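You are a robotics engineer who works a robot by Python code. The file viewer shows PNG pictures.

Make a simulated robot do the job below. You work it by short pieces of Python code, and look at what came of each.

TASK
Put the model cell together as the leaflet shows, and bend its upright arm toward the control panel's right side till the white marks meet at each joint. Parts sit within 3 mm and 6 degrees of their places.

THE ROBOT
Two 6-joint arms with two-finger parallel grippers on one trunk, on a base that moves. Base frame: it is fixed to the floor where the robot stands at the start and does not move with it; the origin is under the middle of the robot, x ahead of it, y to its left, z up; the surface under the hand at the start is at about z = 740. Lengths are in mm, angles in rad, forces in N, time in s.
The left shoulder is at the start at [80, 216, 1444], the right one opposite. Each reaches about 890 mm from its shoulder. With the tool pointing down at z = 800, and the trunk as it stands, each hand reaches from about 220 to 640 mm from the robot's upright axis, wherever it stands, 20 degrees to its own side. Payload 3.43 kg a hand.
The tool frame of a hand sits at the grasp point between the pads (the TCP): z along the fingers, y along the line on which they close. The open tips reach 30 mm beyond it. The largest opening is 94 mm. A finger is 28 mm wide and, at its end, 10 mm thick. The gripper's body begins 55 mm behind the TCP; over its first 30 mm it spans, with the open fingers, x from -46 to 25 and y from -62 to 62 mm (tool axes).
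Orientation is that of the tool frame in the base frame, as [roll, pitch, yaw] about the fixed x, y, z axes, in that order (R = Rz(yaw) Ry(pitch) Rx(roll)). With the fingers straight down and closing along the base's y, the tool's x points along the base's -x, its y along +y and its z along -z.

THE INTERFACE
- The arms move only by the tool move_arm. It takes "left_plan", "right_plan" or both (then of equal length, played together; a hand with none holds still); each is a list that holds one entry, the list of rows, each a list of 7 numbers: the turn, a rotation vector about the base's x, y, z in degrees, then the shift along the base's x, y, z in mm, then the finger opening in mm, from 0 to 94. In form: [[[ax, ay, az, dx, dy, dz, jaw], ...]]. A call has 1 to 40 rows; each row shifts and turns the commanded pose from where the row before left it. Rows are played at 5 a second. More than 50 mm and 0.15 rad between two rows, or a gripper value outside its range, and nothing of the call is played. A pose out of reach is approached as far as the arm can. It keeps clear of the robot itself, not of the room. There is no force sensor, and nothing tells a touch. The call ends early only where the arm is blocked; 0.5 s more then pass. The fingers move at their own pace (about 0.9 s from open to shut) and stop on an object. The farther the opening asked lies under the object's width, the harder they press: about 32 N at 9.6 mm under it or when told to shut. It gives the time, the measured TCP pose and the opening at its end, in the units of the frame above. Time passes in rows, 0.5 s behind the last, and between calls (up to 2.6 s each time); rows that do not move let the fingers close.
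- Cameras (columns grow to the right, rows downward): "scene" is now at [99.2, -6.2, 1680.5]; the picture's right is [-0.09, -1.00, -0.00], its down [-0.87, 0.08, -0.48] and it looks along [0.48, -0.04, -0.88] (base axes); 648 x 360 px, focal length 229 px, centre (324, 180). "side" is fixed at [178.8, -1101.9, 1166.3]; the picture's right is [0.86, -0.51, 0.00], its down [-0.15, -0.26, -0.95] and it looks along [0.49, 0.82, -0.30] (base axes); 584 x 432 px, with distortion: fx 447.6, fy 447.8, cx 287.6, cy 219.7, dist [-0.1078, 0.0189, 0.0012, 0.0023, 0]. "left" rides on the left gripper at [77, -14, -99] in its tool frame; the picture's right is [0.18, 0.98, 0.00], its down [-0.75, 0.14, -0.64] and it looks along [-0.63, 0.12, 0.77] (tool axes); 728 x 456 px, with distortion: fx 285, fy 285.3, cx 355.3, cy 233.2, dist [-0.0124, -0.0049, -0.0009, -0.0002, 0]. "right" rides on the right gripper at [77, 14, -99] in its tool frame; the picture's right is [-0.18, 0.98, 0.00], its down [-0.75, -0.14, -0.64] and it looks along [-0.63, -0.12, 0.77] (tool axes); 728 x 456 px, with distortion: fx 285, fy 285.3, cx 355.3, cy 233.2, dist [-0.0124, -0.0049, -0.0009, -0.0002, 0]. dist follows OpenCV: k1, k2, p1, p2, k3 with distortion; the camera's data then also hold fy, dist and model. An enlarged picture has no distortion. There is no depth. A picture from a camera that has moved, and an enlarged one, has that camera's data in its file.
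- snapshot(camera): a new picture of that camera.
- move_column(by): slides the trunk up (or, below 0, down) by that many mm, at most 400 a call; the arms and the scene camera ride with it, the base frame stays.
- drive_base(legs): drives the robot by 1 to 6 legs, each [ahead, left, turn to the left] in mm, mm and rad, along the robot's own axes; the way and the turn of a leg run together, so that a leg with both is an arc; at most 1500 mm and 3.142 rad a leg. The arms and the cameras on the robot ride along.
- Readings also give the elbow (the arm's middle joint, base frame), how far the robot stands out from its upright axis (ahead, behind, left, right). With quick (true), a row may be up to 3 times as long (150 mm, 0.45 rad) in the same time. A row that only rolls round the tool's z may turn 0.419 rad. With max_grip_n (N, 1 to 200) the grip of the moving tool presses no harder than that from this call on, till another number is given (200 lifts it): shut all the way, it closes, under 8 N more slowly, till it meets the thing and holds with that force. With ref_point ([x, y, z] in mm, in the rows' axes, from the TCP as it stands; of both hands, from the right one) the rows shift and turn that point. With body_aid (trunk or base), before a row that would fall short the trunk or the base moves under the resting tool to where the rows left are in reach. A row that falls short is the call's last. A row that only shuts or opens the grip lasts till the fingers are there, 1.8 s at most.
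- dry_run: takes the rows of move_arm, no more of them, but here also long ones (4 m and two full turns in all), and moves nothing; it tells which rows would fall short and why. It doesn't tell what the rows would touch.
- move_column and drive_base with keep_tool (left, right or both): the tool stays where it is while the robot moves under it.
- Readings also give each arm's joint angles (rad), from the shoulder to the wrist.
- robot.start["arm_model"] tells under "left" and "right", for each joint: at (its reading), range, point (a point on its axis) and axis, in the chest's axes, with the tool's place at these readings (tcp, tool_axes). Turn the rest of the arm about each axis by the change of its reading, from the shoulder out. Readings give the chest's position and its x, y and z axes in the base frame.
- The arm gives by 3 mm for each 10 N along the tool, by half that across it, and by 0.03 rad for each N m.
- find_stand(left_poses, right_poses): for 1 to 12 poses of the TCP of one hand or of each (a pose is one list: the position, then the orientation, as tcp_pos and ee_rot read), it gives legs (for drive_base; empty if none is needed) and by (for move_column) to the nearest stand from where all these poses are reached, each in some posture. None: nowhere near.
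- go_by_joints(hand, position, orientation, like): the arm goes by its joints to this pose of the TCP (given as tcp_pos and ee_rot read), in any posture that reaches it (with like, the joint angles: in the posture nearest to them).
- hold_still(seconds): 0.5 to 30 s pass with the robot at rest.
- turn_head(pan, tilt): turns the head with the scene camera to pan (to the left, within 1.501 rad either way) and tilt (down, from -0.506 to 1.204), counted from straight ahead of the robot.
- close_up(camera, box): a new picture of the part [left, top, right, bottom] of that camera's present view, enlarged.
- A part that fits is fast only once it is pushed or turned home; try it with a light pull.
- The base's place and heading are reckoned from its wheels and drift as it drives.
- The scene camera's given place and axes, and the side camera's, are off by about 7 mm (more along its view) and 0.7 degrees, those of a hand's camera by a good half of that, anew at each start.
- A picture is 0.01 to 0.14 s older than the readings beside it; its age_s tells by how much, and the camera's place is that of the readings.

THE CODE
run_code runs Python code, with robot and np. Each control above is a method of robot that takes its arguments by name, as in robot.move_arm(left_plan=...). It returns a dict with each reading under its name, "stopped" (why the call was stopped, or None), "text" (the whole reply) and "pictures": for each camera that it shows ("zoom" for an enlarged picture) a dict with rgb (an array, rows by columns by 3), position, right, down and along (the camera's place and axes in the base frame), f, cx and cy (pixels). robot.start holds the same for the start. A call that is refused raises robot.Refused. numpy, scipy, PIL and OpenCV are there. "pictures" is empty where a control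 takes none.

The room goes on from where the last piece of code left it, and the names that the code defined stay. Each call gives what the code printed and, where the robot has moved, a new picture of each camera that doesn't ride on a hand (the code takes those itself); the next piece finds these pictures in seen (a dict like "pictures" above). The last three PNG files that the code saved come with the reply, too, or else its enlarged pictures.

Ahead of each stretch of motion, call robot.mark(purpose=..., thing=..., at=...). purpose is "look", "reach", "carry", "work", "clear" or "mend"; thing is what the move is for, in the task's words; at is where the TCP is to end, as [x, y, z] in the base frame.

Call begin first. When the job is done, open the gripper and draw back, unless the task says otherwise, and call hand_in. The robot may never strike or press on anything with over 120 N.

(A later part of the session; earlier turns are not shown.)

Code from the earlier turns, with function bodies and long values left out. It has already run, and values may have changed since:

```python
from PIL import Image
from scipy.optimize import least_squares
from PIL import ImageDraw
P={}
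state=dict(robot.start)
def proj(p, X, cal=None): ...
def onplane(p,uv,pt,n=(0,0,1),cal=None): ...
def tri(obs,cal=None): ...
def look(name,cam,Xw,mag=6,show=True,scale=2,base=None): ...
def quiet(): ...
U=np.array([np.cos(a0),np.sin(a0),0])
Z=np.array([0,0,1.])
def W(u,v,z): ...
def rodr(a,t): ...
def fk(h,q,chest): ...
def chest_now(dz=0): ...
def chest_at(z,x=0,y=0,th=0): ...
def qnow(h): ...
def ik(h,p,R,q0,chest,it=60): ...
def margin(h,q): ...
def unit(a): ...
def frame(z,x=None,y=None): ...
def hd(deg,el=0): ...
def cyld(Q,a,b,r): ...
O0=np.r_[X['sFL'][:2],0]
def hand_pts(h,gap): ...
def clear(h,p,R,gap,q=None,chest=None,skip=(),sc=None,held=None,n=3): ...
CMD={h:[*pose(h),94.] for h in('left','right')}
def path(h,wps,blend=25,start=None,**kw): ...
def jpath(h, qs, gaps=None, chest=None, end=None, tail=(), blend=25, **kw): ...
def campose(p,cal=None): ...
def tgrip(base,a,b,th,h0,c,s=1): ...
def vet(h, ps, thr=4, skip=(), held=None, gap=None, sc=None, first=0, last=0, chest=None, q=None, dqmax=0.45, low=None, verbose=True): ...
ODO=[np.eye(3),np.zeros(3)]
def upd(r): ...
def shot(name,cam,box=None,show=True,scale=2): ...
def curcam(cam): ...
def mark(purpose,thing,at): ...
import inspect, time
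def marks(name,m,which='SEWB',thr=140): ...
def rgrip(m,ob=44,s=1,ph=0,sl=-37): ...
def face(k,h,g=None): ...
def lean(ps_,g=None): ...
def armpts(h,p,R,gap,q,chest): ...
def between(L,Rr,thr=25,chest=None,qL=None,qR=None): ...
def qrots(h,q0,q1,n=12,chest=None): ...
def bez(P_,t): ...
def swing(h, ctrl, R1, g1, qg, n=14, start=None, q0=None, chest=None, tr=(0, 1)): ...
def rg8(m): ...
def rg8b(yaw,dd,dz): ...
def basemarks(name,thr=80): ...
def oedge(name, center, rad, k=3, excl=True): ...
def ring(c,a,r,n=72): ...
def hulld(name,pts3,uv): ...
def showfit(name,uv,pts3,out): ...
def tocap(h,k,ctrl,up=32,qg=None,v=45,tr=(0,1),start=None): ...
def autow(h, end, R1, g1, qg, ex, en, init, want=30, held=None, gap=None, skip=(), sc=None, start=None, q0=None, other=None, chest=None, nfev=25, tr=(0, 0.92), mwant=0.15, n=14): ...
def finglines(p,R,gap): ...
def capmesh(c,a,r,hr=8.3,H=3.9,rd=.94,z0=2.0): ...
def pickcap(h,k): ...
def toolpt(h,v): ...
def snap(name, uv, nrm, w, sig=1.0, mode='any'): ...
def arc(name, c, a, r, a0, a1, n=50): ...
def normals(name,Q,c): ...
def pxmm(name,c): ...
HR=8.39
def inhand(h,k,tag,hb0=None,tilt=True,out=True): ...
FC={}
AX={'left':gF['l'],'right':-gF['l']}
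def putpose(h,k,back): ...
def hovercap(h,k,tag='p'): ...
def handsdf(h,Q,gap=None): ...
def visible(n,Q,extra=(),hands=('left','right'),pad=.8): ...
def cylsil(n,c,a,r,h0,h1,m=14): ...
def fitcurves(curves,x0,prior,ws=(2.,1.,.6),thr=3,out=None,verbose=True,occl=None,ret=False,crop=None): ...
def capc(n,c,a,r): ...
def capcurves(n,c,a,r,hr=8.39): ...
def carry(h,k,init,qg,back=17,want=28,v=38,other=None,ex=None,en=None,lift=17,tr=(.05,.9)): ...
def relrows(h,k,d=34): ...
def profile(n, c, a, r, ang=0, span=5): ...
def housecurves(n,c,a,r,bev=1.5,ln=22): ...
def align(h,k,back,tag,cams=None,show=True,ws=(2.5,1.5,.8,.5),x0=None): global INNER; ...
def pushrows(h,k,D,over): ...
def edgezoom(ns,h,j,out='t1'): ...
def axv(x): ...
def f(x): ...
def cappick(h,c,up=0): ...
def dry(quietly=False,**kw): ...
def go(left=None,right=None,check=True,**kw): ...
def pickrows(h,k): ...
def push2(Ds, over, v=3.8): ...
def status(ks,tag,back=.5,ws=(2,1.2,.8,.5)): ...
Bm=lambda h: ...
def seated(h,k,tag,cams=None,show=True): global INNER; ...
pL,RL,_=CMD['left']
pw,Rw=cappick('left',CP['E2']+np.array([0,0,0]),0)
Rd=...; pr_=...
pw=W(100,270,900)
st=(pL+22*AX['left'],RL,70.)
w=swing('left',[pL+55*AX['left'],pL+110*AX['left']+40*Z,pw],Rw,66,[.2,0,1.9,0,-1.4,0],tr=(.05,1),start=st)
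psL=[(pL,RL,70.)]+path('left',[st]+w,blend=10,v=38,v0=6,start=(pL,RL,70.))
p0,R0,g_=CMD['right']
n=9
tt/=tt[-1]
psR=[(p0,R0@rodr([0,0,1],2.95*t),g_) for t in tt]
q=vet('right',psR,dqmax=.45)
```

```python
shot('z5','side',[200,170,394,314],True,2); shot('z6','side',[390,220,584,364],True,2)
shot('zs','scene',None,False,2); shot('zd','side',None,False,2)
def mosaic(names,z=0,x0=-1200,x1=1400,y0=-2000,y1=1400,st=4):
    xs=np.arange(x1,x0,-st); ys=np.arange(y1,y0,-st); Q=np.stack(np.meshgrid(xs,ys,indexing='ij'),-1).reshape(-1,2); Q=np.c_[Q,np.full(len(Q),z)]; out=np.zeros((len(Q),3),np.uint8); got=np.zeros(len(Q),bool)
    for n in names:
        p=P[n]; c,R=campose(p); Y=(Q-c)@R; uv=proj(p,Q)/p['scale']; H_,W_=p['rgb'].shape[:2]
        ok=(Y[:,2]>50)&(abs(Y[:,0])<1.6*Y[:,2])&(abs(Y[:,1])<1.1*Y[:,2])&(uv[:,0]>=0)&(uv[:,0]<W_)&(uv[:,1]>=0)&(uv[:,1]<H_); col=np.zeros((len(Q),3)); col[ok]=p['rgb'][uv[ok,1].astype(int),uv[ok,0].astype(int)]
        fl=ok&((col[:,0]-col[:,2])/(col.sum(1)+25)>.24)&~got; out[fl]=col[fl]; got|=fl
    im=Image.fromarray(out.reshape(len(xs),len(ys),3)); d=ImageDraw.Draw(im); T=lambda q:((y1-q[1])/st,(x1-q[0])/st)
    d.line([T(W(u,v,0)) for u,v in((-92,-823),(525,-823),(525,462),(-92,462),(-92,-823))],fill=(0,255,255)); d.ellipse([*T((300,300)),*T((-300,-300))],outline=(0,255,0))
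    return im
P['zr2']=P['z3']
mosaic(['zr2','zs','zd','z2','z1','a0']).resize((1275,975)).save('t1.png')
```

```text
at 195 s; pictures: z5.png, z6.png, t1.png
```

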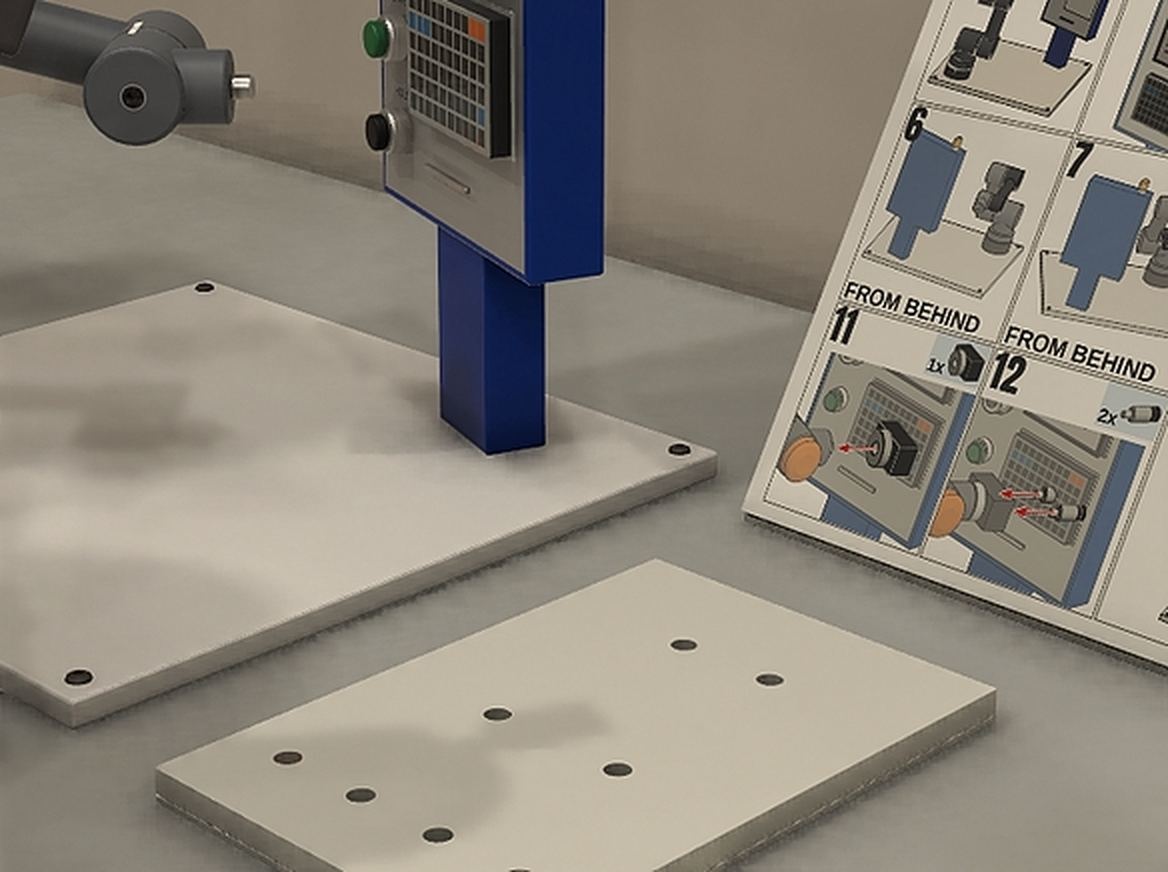

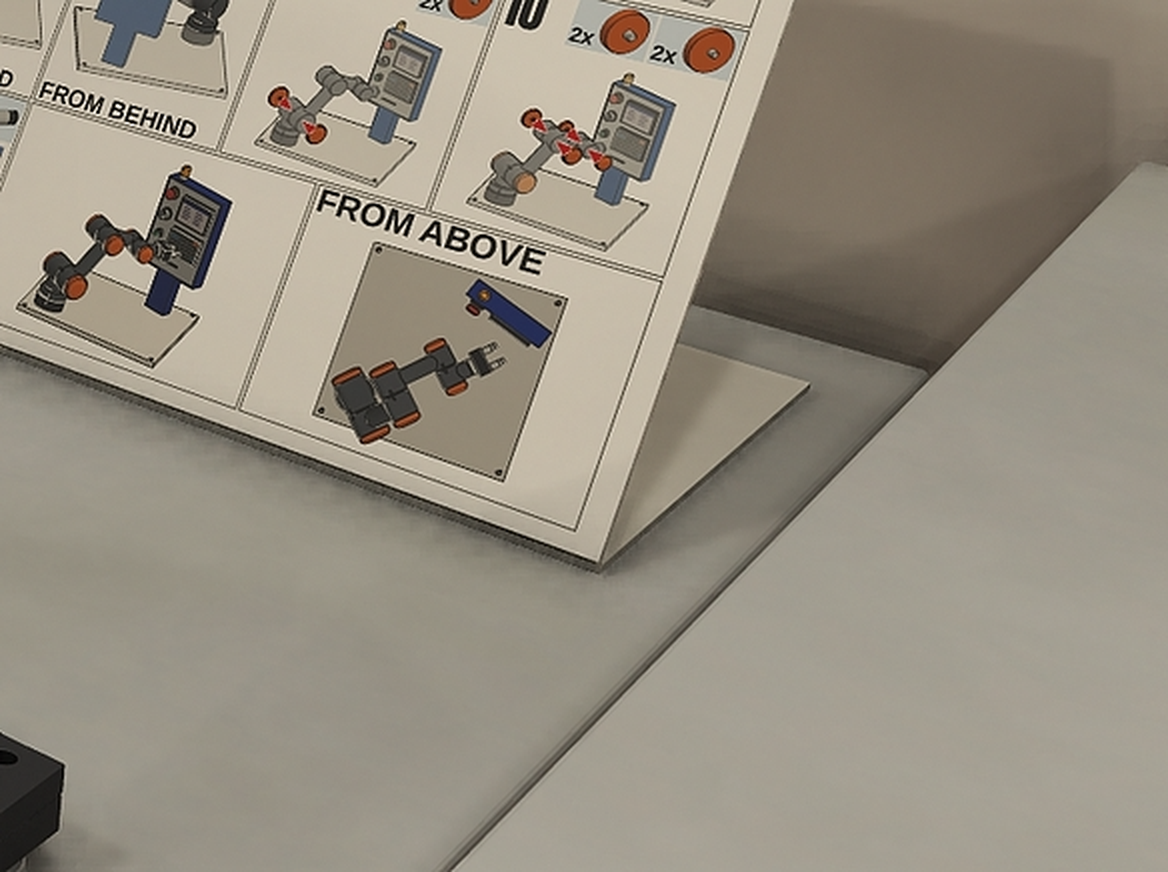

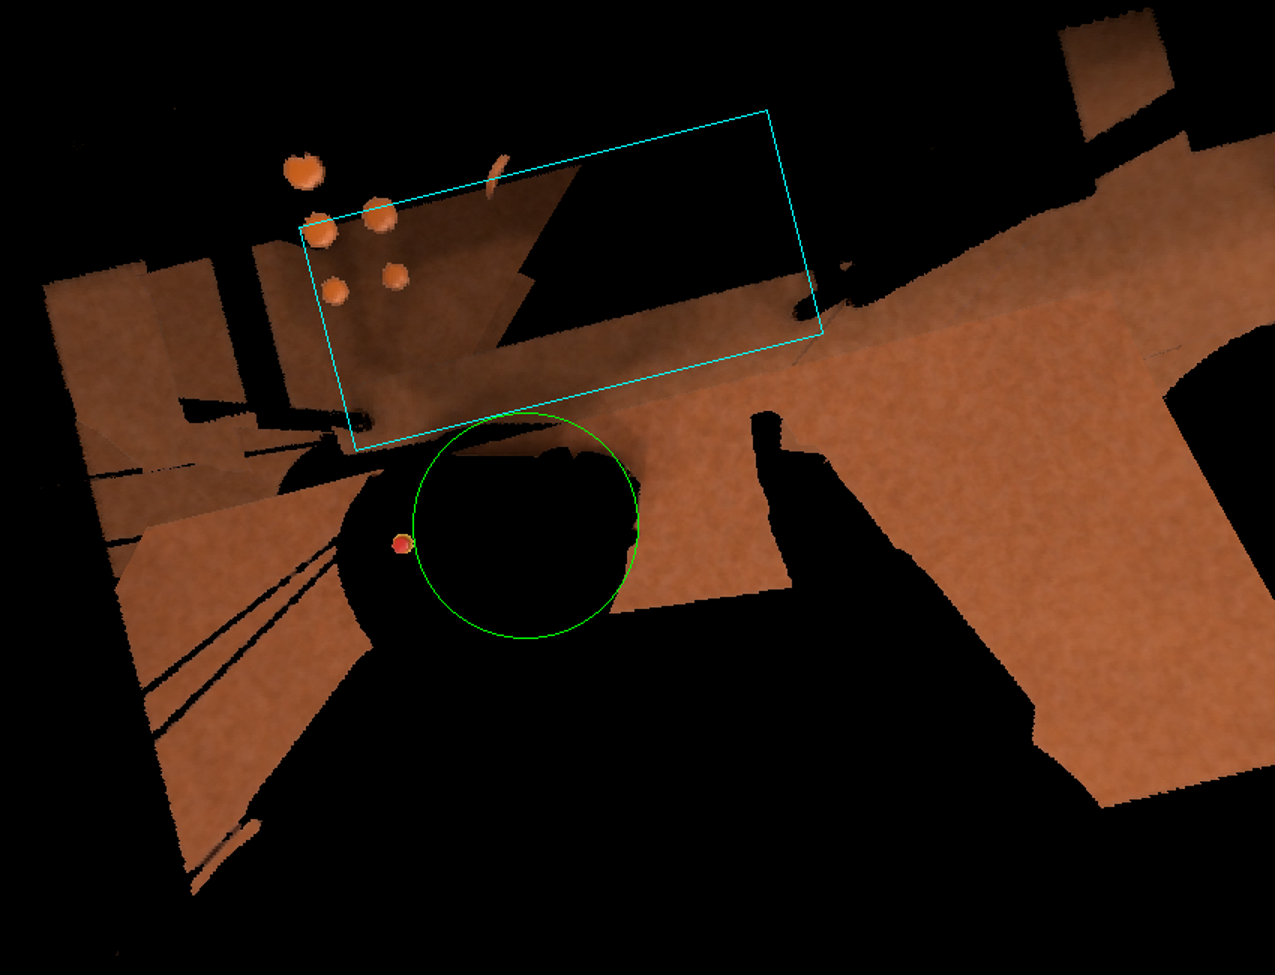

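```python
shot('z1','right',[110,140,410,328],True,2)
mark('look','fallen large orange cap',CMD['right'][0]); upd(robot.turn_head(pan=-1.5,tilt=1.0)); shot('zs2','scene',None,True,2)
mosaic(['zs2','zr2','zs','zd','z2','a0']).resize((1275,975)).save('t1.png')
```

```text
at 197 s; pictures: scene, side, z1.png, zs2.png, t1.png
```

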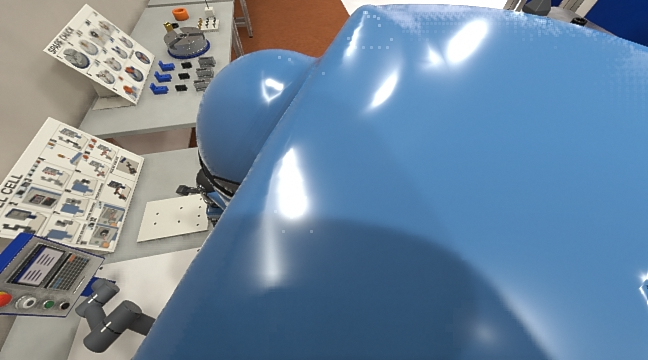

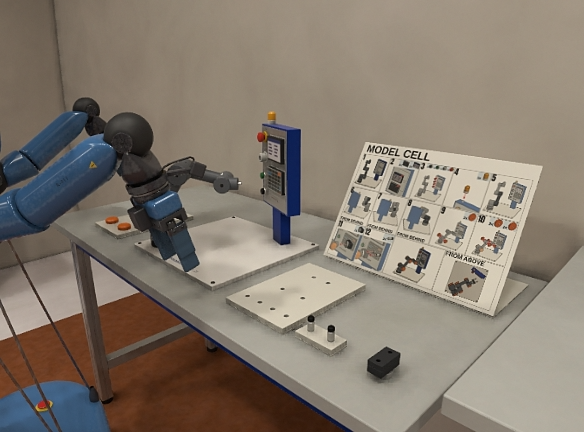

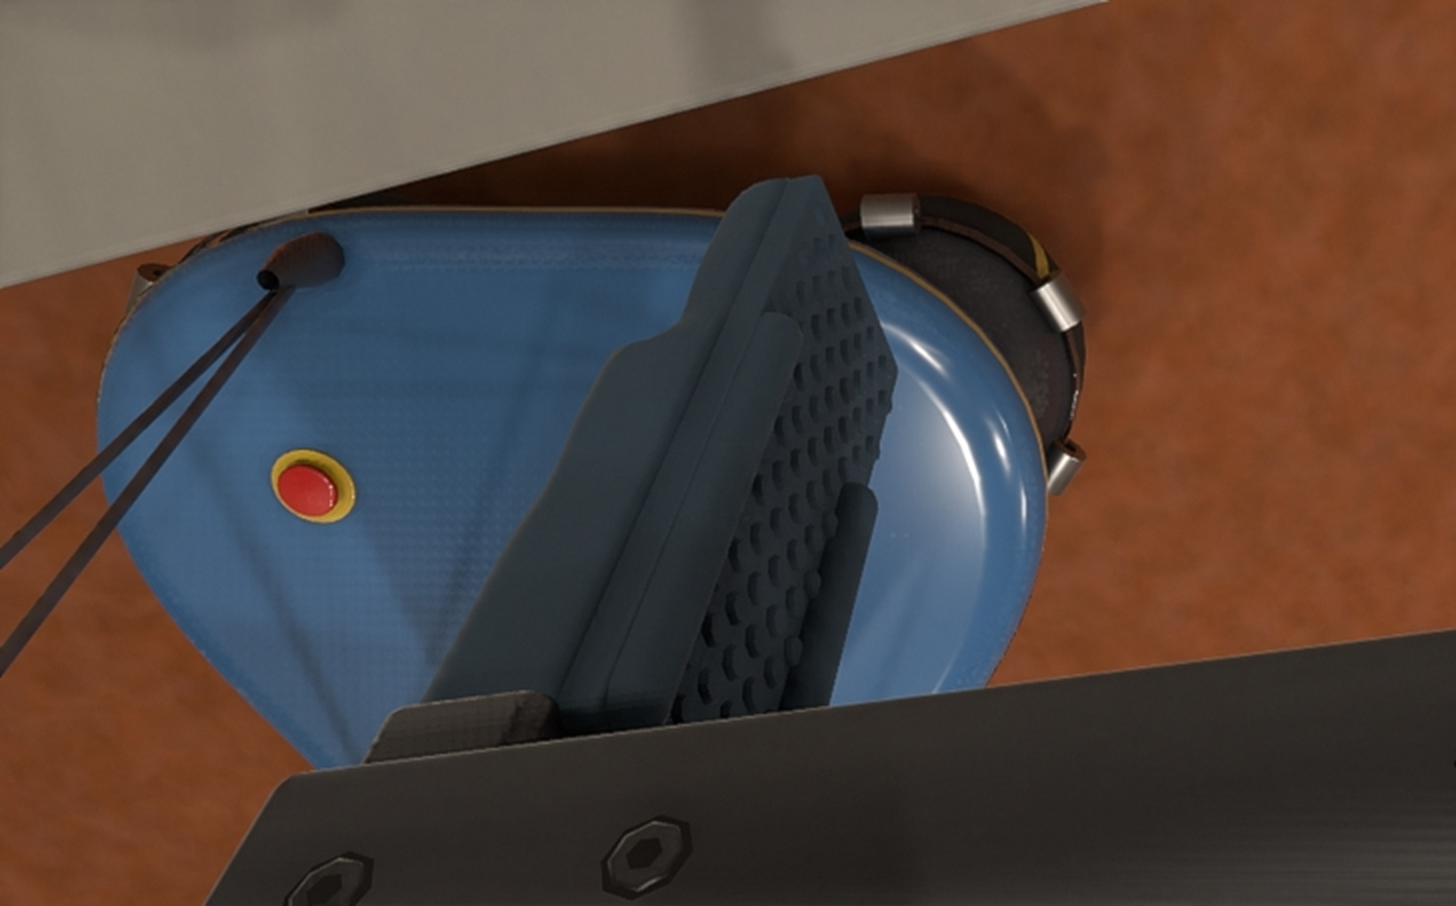

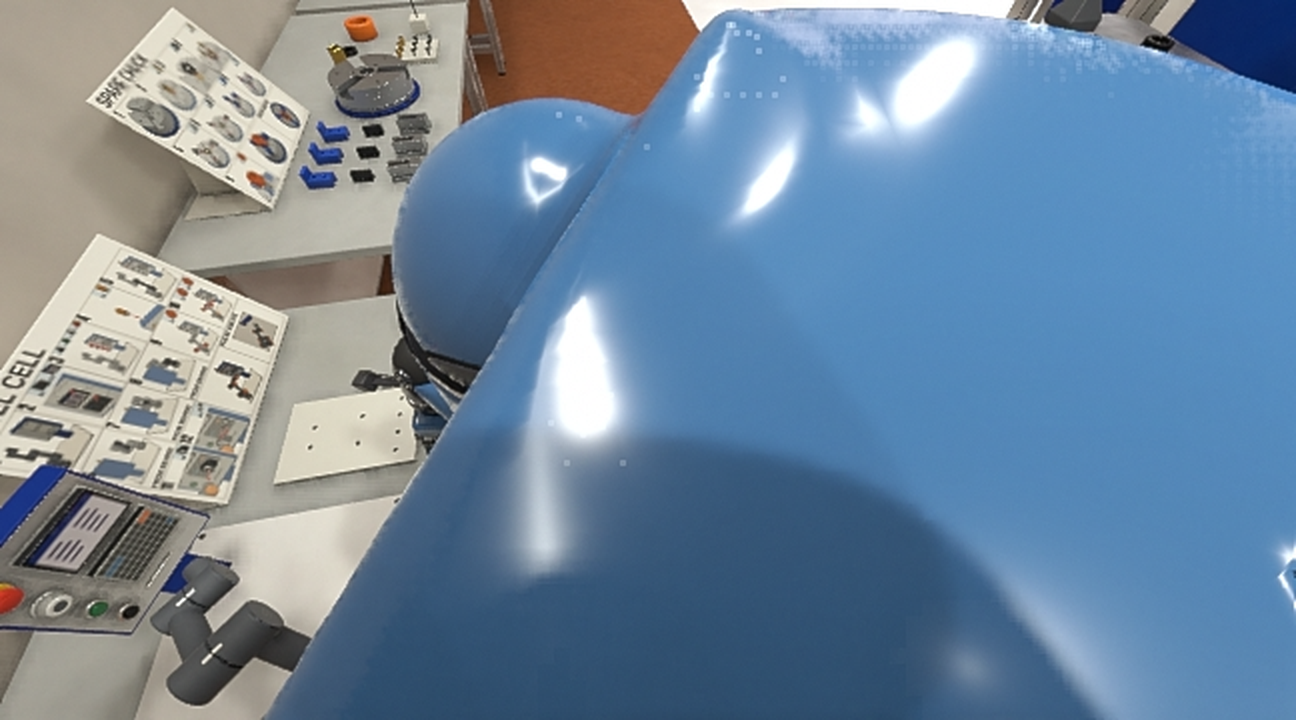

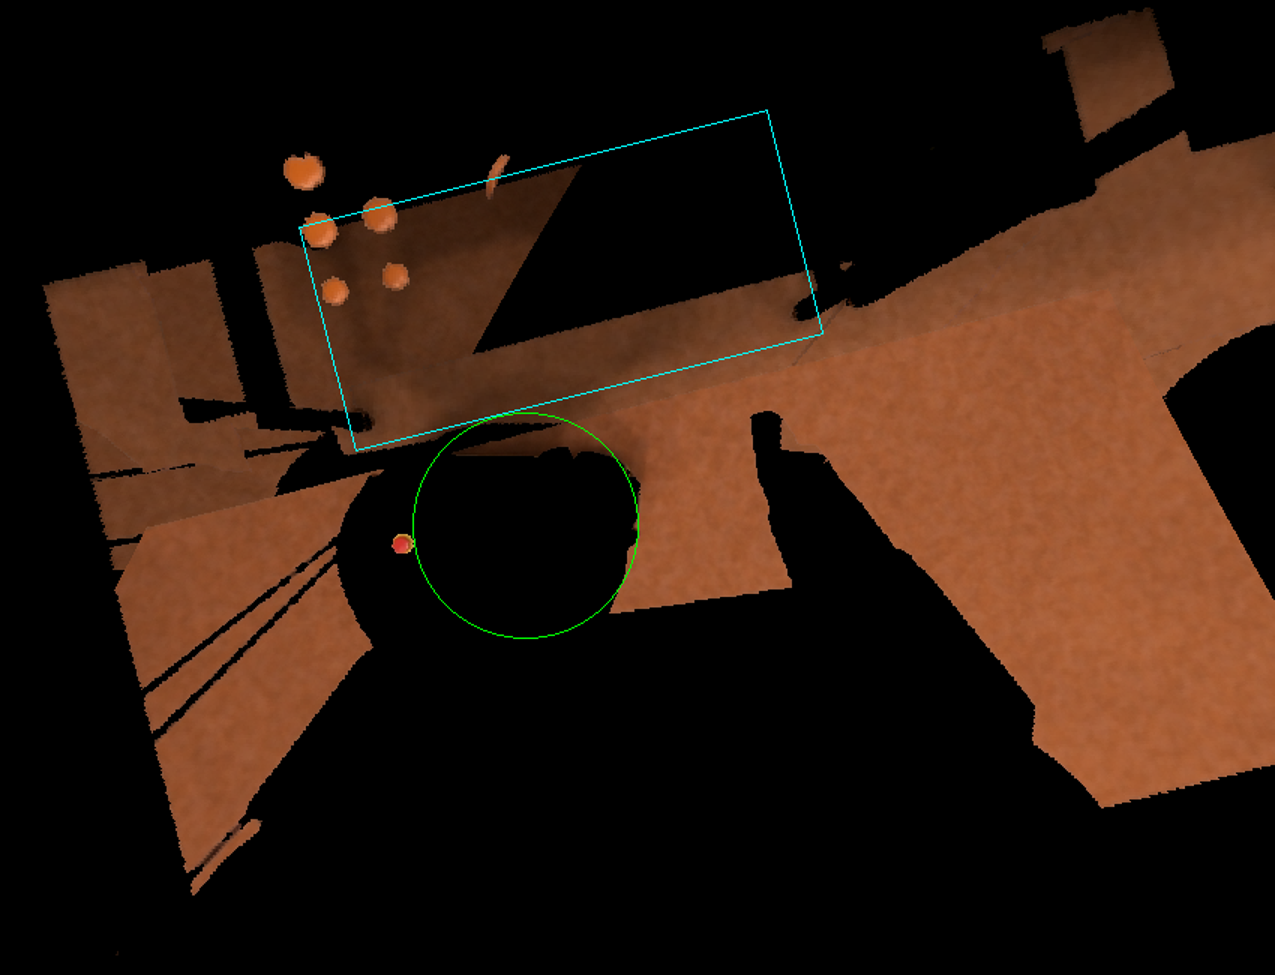

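```python
qe=np.array([1.5,.12,1.95,0,-1.85,2.95]); p,R,_,_=fk('right',qe,chest_now()); print(p,R)
psR=jpath('right',[qe],[72],v=42); vet('right',psR,thr=30)
mark('look','fallen large orange cap',p); go(right=psR); upd(robot.turn_head(pan=-0.087,tilt=1.07))
shot('zr3','right',None,True,2); shot('zs3','scene',None,False,2)
mosaic(['zr3','zs3','zr2','zs','zd','z2','a0']).resize((1275,975)).save('t1.png')
```

```text
[ 103.26 -649.07  864.72] [[ 0.25 -0.97  0.01]
 [-0.94 -0.25 -0.22]
 [ 0.21  0.04 -0.98]]
right 14 rows; ik err 0.0 margin 0.05 min|j6| 1.85 max dq 0.08 q end [ 1.5   0.12  1.95  0.   -1.85  2.95] [(108.5, 0, ('fing', 'table')), (129.4, 0, ('fing', 'btray')), (133.1, 0, ('fing', 'plate')), (186.5, 2, ('fing', 'ptray'))]
left [430.3 310.4 900.1] err [ 1.24 -1.1   0.1 ] [ 0.24 -0.02  0.11] gap 66.6 q [ 0.32 -0.14  2.3   0.03 -1.67 -0.06]
right [ 103.4 -648.3  864.6] err [ 0.14  0.77 -0.12] [-0.11  0.03 -0.13] gap 71.3 q [ 1.5   0.12  1.95 -0.   -1.85  2.95]
chest [-2.9, -12.6, 1300.3] t 201.1 stopped None
at 203 s; pictures: scene, side, zr3.png, t1.png
```

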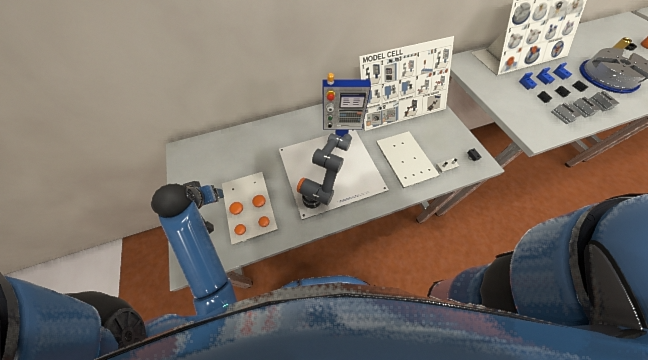

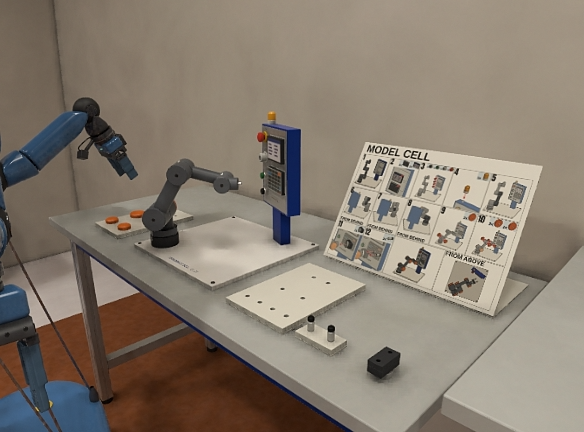

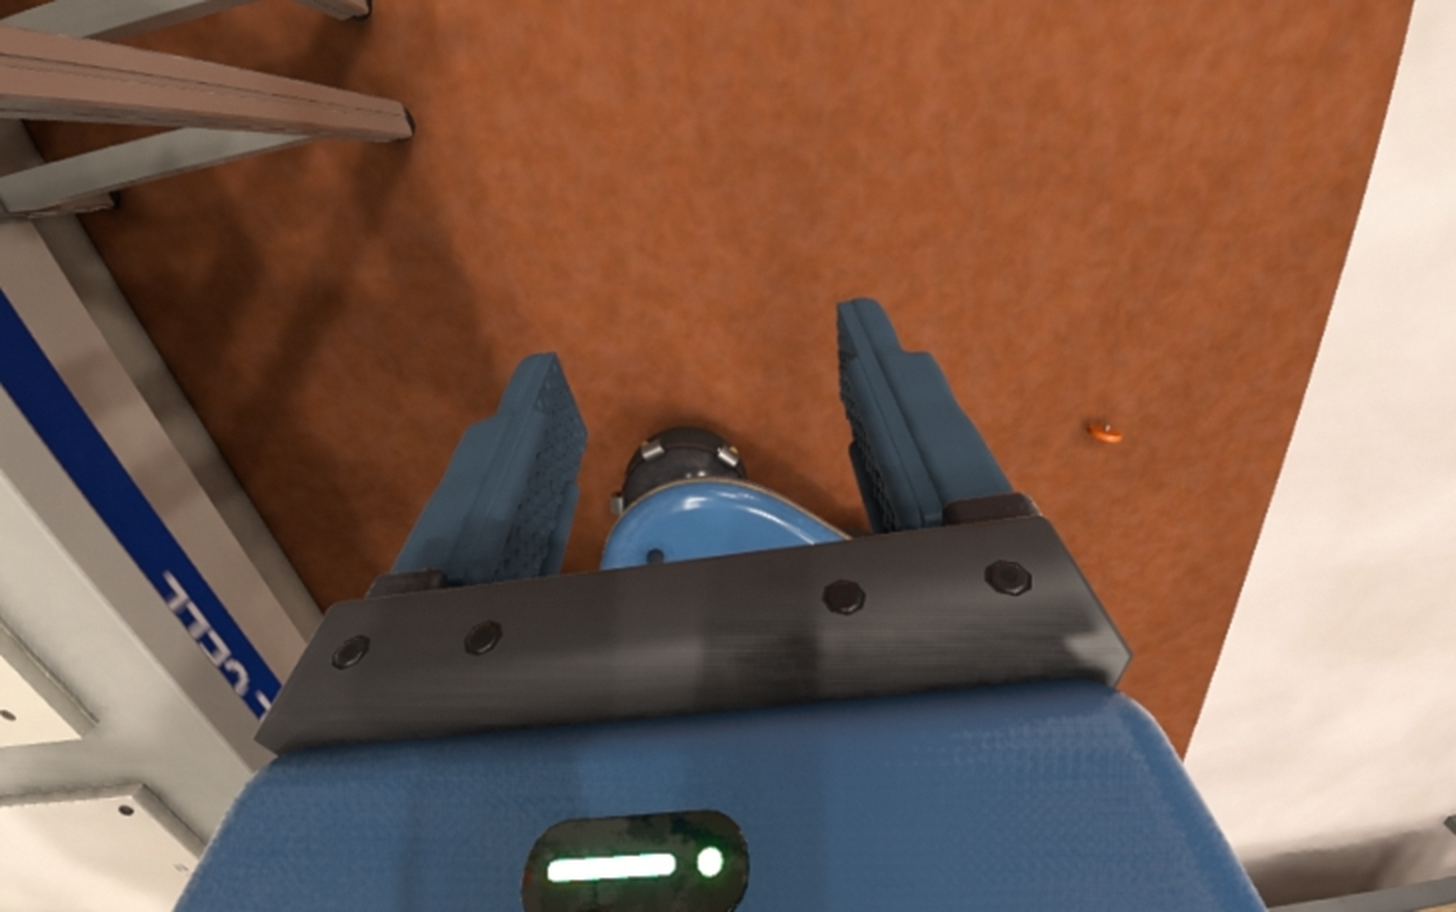

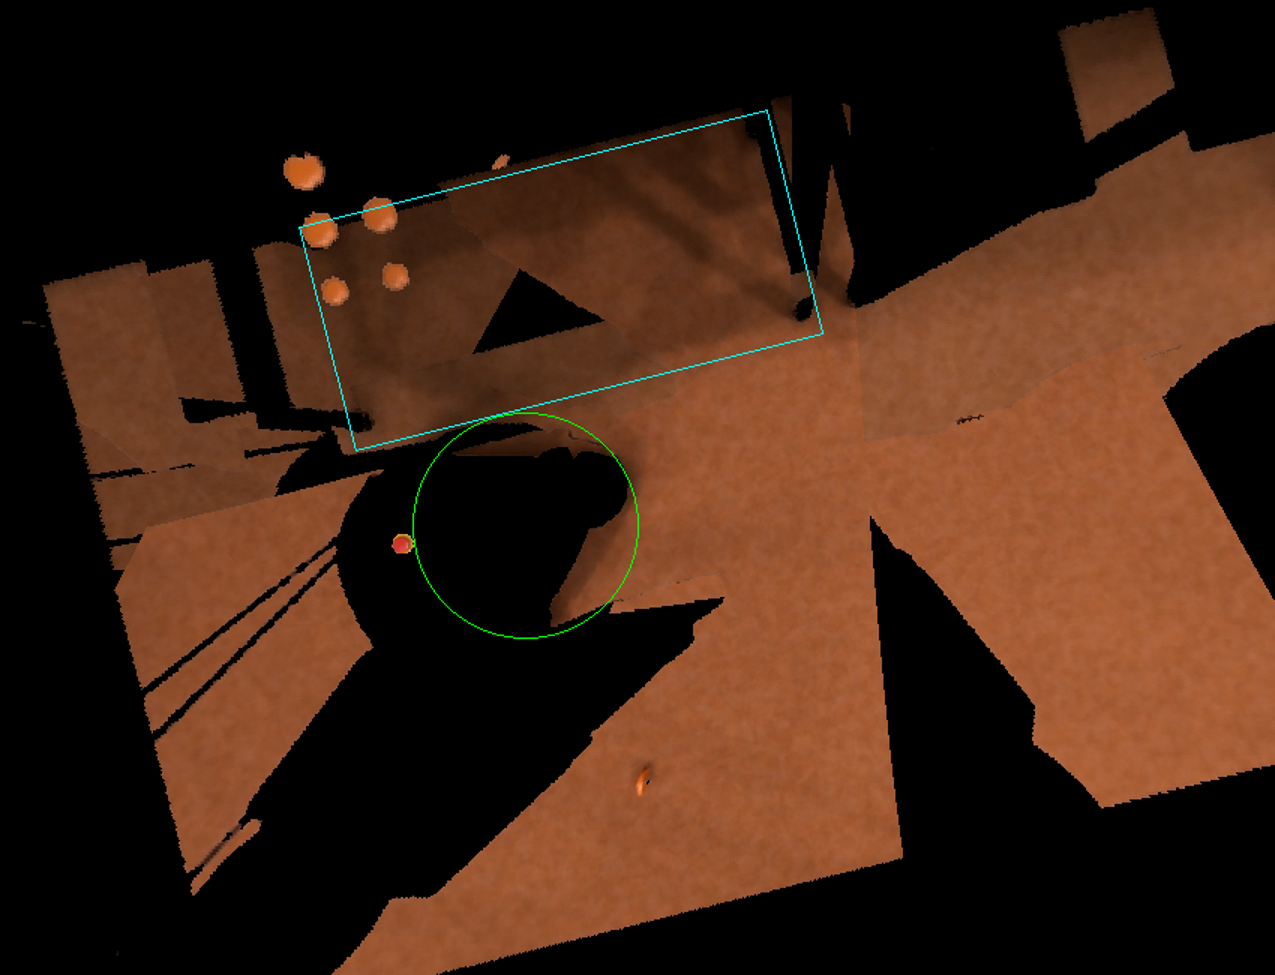

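```python
x=onplane('zr3',(1105,434),25.); print(x)
look('zc','right',x,6,True); p=P['zc']; u,v=proj(curcam('right'),x); shot('zc2','right',[u-24,v-15,u+24,v+15],True,2)
print(ODO); print(state['stands out'],state['trunk travel left (down, up)'],state['robot x, y, heading'])
```

```text
[-663.21 -321.93   25.  ]
[array([[ 1.,  0.,  0.],
       [-0.,  1.,  0.],
       [ 0.,  0.,  1.]]), array([-0.03, -0.78,  0.  ])]
[465.0, 335.0, 375.0, 712.0] [-631.0, 209.0] [0.7, -13.2, -0.004]
at 203 s; pictures: zc.png, zc2.png
```

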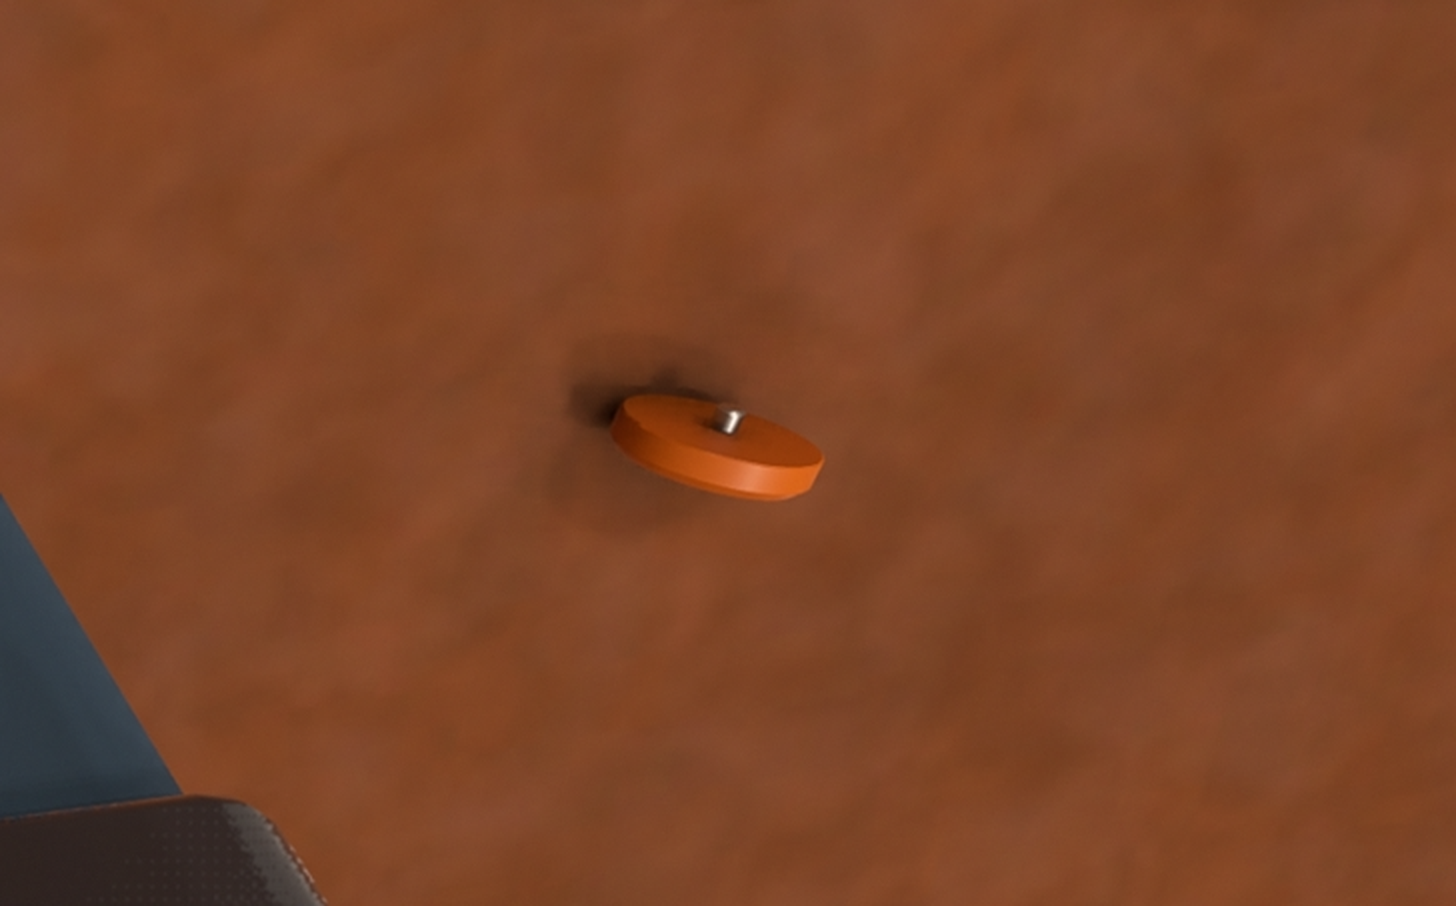

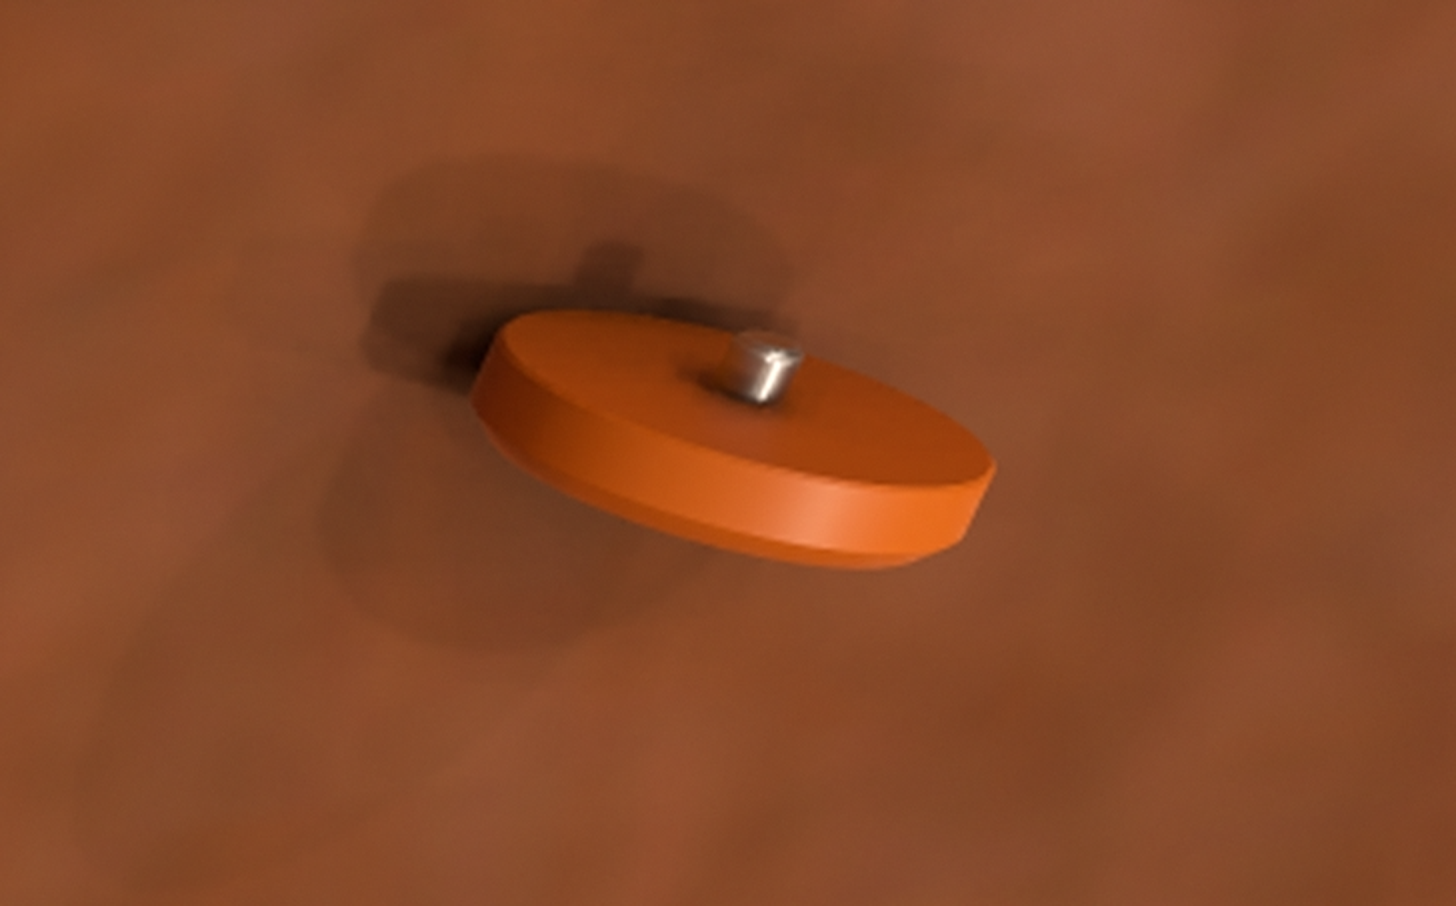

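```python
def wheel(x): return np.array([x[0],x[1],28.]),hd(x[2])
def cv_(x):
    c,a=wheel(x); n='zc2'; return [(n,arc(n,c,a,27.95,-100,100),c,'any',1),(n,arc(n,c,a,27.95,100,260,30),c,'any',.5),(n,arc(n,c+HR*a,a,27.95,-80,80),c+HR*a,'any',1)]
c0=onplane('zc2',(752,398),28.); e1=onplane('zc2',(752,398),28.); pg=onplane('zc2',(770,345),28.); print(c0,np.degrees(np.arctan2(*(c0-pg)[1::-1])))
best_=None
for yaw in(70,80,90,100):
    f=lambda x:np.r_[[(np.linalg.norm(onplane('zc2',uv,*wheel(x))-wheel(x)[0])-28)*.4 for uv in((501,340),(545,311),(995,465),(880,485),(700,443),(880,385),(600,400))]]
    s=least_squares(f,[c0[0],c0[1],yaw])
    if best_ is None or s.cost<best_.cost: best_=s
print(best_.x,best_.fun.round(2))
xw=fitcurves(cv_,best_.x,lambda x:[0.],ws=(1.5,1,.6),out=['zc2'])
CW,AW=wheel(xw)
print('base top',tri([('zr2',(343,483)),('zd',(88,808))]))
```

```text
[-659.38 -330.86   28.  ] 94.7833983900996
[-658.77 -331.03   86.3 ] [ 0.39 -0.48 -0.11 -0.24  0.13 -0.01 -0.35]
fit [-658.47 -330.46   88.32] n [21, 27, 44] med res 0.055
base top (array([ 83.04, 132.62, 278.41]), array([0.44, 0.44]))
at 203 s; pictures: f_zc2.png
```

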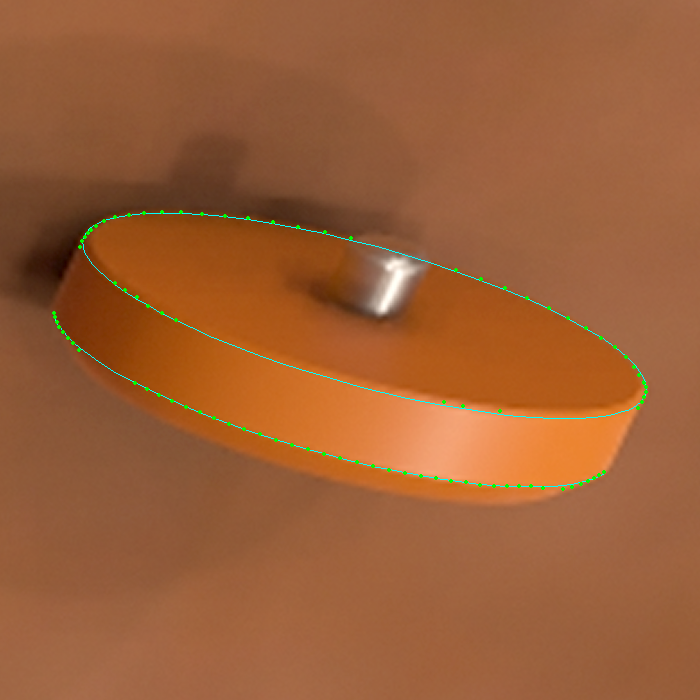

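```python
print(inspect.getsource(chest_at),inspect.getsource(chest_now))
for th in(33,38,43):
    o=[]
    for psi in(15,30,45,60):
        p,R=tgrip(FC['S','right'],AX['right'],lean(psi),th,2,2,1); q,e=ik('right',p,R,[0,-.5,1.95,1.4,-.6,.5],chest_now()); q2,e2=ik('right',p+30*AX['right'],R,q,chest_now())
        o.append((psi,round(e,1),q.round(2).tolist(),q2[:2].round(2).tolist(),clear('right',p,R,56,q,chest_now(),skip=(('fing','msh'),('fing','mup')),n=1)[0]))
    print(th,*o,sep='\n  ')
for th in(33,38):
    p,R=tgrip(CW,AW,Z,th,2,2,1); print(th,p.round(),{k:round((p+v@R.T)[:,2].min()-r,1) for k,(v,r) in hand_pts('right',72).items()})
    for cz in(700,740,780):
        for by in(360,420,480):
            chs=(np.array([-700.,by,cz]),np.eye(3)); q,e=ik('right',p,R,[1.55,.2,1,0,-.4,0],chs); q2,e2=ik('right',p+50*Z+30*AW,R,q,chs); _,_,pts,_=fk('right',q,chs)
            print('  ',cz,by,round(e,1),q.round(2),q2.round(2),'elbow',(pts[2]-chs[0]*[1,1,0]).round(),'wrist',(pts[4]-chs[0]*[1,1,0]).round())
```

```text
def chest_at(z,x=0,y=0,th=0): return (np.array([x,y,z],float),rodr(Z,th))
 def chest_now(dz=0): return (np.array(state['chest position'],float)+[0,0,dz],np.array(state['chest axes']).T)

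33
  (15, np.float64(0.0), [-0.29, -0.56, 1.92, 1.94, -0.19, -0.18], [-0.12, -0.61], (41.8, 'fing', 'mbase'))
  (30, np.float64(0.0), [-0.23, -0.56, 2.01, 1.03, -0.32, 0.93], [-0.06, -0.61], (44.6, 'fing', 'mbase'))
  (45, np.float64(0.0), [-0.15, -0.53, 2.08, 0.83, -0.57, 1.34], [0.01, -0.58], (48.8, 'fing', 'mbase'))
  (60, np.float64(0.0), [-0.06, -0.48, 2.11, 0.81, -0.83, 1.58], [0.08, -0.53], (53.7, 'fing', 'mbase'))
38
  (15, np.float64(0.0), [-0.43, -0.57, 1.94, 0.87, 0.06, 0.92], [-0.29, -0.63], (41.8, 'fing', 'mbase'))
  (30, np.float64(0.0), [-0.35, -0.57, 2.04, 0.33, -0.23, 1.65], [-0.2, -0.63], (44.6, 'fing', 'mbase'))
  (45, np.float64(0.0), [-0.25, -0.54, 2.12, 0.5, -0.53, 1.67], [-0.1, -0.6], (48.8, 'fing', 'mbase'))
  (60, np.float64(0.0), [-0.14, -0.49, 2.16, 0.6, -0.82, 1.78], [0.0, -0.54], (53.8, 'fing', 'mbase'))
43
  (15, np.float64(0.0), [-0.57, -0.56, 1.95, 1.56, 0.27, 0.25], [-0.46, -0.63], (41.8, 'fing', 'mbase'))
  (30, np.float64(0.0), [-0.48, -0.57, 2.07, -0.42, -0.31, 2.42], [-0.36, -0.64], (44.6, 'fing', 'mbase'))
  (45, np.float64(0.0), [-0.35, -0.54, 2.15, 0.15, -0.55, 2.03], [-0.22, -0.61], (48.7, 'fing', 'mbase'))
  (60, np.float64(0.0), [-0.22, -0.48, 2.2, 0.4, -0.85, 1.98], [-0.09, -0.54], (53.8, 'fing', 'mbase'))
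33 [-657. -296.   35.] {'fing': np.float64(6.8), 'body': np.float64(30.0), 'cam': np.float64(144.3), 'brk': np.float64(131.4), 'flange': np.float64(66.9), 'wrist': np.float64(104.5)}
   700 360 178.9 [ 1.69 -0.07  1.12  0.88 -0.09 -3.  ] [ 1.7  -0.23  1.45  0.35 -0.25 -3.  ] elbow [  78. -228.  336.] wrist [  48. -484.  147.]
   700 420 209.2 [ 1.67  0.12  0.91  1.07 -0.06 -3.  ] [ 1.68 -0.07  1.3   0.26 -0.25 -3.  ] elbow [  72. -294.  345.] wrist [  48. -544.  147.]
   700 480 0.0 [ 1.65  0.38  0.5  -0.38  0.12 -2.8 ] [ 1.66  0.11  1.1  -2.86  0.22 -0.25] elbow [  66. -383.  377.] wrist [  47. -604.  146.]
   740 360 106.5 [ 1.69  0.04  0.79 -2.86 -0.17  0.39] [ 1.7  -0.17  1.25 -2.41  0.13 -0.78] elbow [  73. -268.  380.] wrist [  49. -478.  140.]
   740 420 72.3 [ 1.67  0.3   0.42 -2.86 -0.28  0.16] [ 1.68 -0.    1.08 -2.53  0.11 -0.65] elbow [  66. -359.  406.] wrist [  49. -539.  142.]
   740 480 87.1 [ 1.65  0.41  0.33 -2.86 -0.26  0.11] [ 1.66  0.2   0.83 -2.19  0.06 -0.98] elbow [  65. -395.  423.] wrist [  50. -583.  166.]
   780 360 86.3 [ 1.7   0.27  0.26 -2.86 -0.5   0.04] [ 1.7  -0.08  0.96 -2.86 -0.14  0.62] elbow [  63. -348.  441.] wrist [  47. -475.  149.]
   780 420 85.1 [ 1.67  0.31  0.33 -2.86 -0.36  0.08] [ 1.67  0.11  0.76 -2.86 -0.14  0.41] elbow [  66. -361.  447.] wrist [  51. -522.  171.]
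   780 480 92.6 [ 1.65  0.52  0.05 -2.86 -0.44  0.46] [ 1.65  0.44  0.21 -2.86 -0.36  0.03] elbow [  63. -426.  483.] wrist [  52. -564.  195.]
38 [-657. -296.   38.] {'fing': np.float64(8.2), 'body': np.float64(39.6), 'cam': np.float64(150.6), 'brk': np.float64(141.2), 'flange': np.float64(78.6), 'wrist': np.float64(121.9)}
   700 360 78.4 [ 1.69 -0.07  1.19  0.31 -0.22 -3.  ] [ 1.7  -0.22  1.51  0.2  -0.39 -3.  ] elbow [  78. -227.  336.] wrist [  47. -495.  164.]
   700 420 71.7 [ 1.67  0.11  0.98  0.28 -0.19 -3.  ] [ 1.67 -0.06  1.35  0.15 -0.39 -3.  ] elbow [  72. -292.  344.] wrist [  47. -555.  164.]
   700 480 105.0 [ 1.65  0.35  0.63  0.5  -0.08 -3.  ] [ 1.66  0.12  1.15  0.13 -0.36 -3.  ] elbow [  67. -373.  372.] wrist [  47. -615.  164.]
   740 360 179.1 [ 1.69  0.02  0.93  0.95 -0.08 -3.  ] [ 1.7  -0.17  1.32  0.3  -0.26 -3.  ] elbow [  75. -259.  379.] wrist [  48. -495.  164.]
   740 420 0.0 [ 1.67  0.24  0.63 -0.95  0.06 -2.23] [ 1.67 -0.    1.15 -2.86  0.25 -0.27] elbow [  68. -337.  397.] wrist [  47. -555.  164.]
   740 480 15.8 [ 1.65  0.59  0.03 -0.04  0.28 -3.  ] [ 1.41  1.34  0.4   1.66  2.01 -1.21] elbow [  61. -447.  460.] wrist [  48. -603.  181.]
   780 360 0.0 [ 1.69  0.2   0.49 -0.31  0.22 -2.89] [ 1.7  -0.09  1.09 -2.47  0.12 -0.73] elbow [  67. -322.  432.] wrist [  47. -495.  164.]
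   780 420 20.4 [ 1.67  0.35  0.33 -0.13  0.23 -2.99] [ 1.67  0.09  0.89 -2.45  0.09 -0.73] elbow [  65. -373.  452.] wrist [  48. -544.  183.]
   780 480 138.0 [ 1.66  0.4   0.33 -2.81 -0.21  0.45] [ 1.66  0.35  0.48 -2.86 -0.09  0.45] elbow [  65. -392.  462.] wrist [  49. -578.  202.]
at 203 s; pictures: none, as the robot has not moved
```

```python
THF=33; pF,RF=tgrip(CW,AW,Z,THF,2.2,2.2,1); res=[]
qL=qnow('left')
for psi in(-50,-60,-70,-80,-90):
  for bx in range(-500,-149,50):
    for by in range(100,401,50):
      for cz in(700,730):
        chs=chest_at(cz,bx,by,np.radians(psi)); q,e=ik('right',pF,RF,[1.3,.2,1,1.2,-.9,1.9],chs,30)
        if e>.5: continue
        q2,e2=ik('right',pF+45*Z+35*AW,RF,q,chs,30); mm=min(margin('right',q).min(),margin('right',q2).min())
        if e2>.5 or mm<.25 or abs(q[4])<.55 or q[2]<.55: continue
        pl_,Rl_,_,_=fk('left',qL,chs); A,ra=armpts('left',pl_,Rl_,66,qL,chs); dt=(-92-((A-O0)@U+ra)).min()
        A,ra=armpts('right',pF,RF,70,q,chs); T=(A-chs[0]*[1,1,0])@chs[1]; db=(cyld(T,np.zeros(3),280*Z,335)-ra).min()
        if dt>100 and db>40: res.append((round(np.hypot(bx,by+13)+3*abs(psi)),psi,bx,by,cz,round(dt),round(db),q.round(2).tolist()))
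for r_ in sorted(res)[:14]: print(r_)
pl_,Rl_,pts,_=fk('left',qL,chest_at(700)); print(pl_,pts[2],pts[3],pts[4])
```

```text
[429.96 324.99 301.58] [ 66.22 211.26 336.21] [165.93 244.14 362.02] [336.34 300.17 482.25]
at 203 s; pictures: none, as the robot has not moved
```

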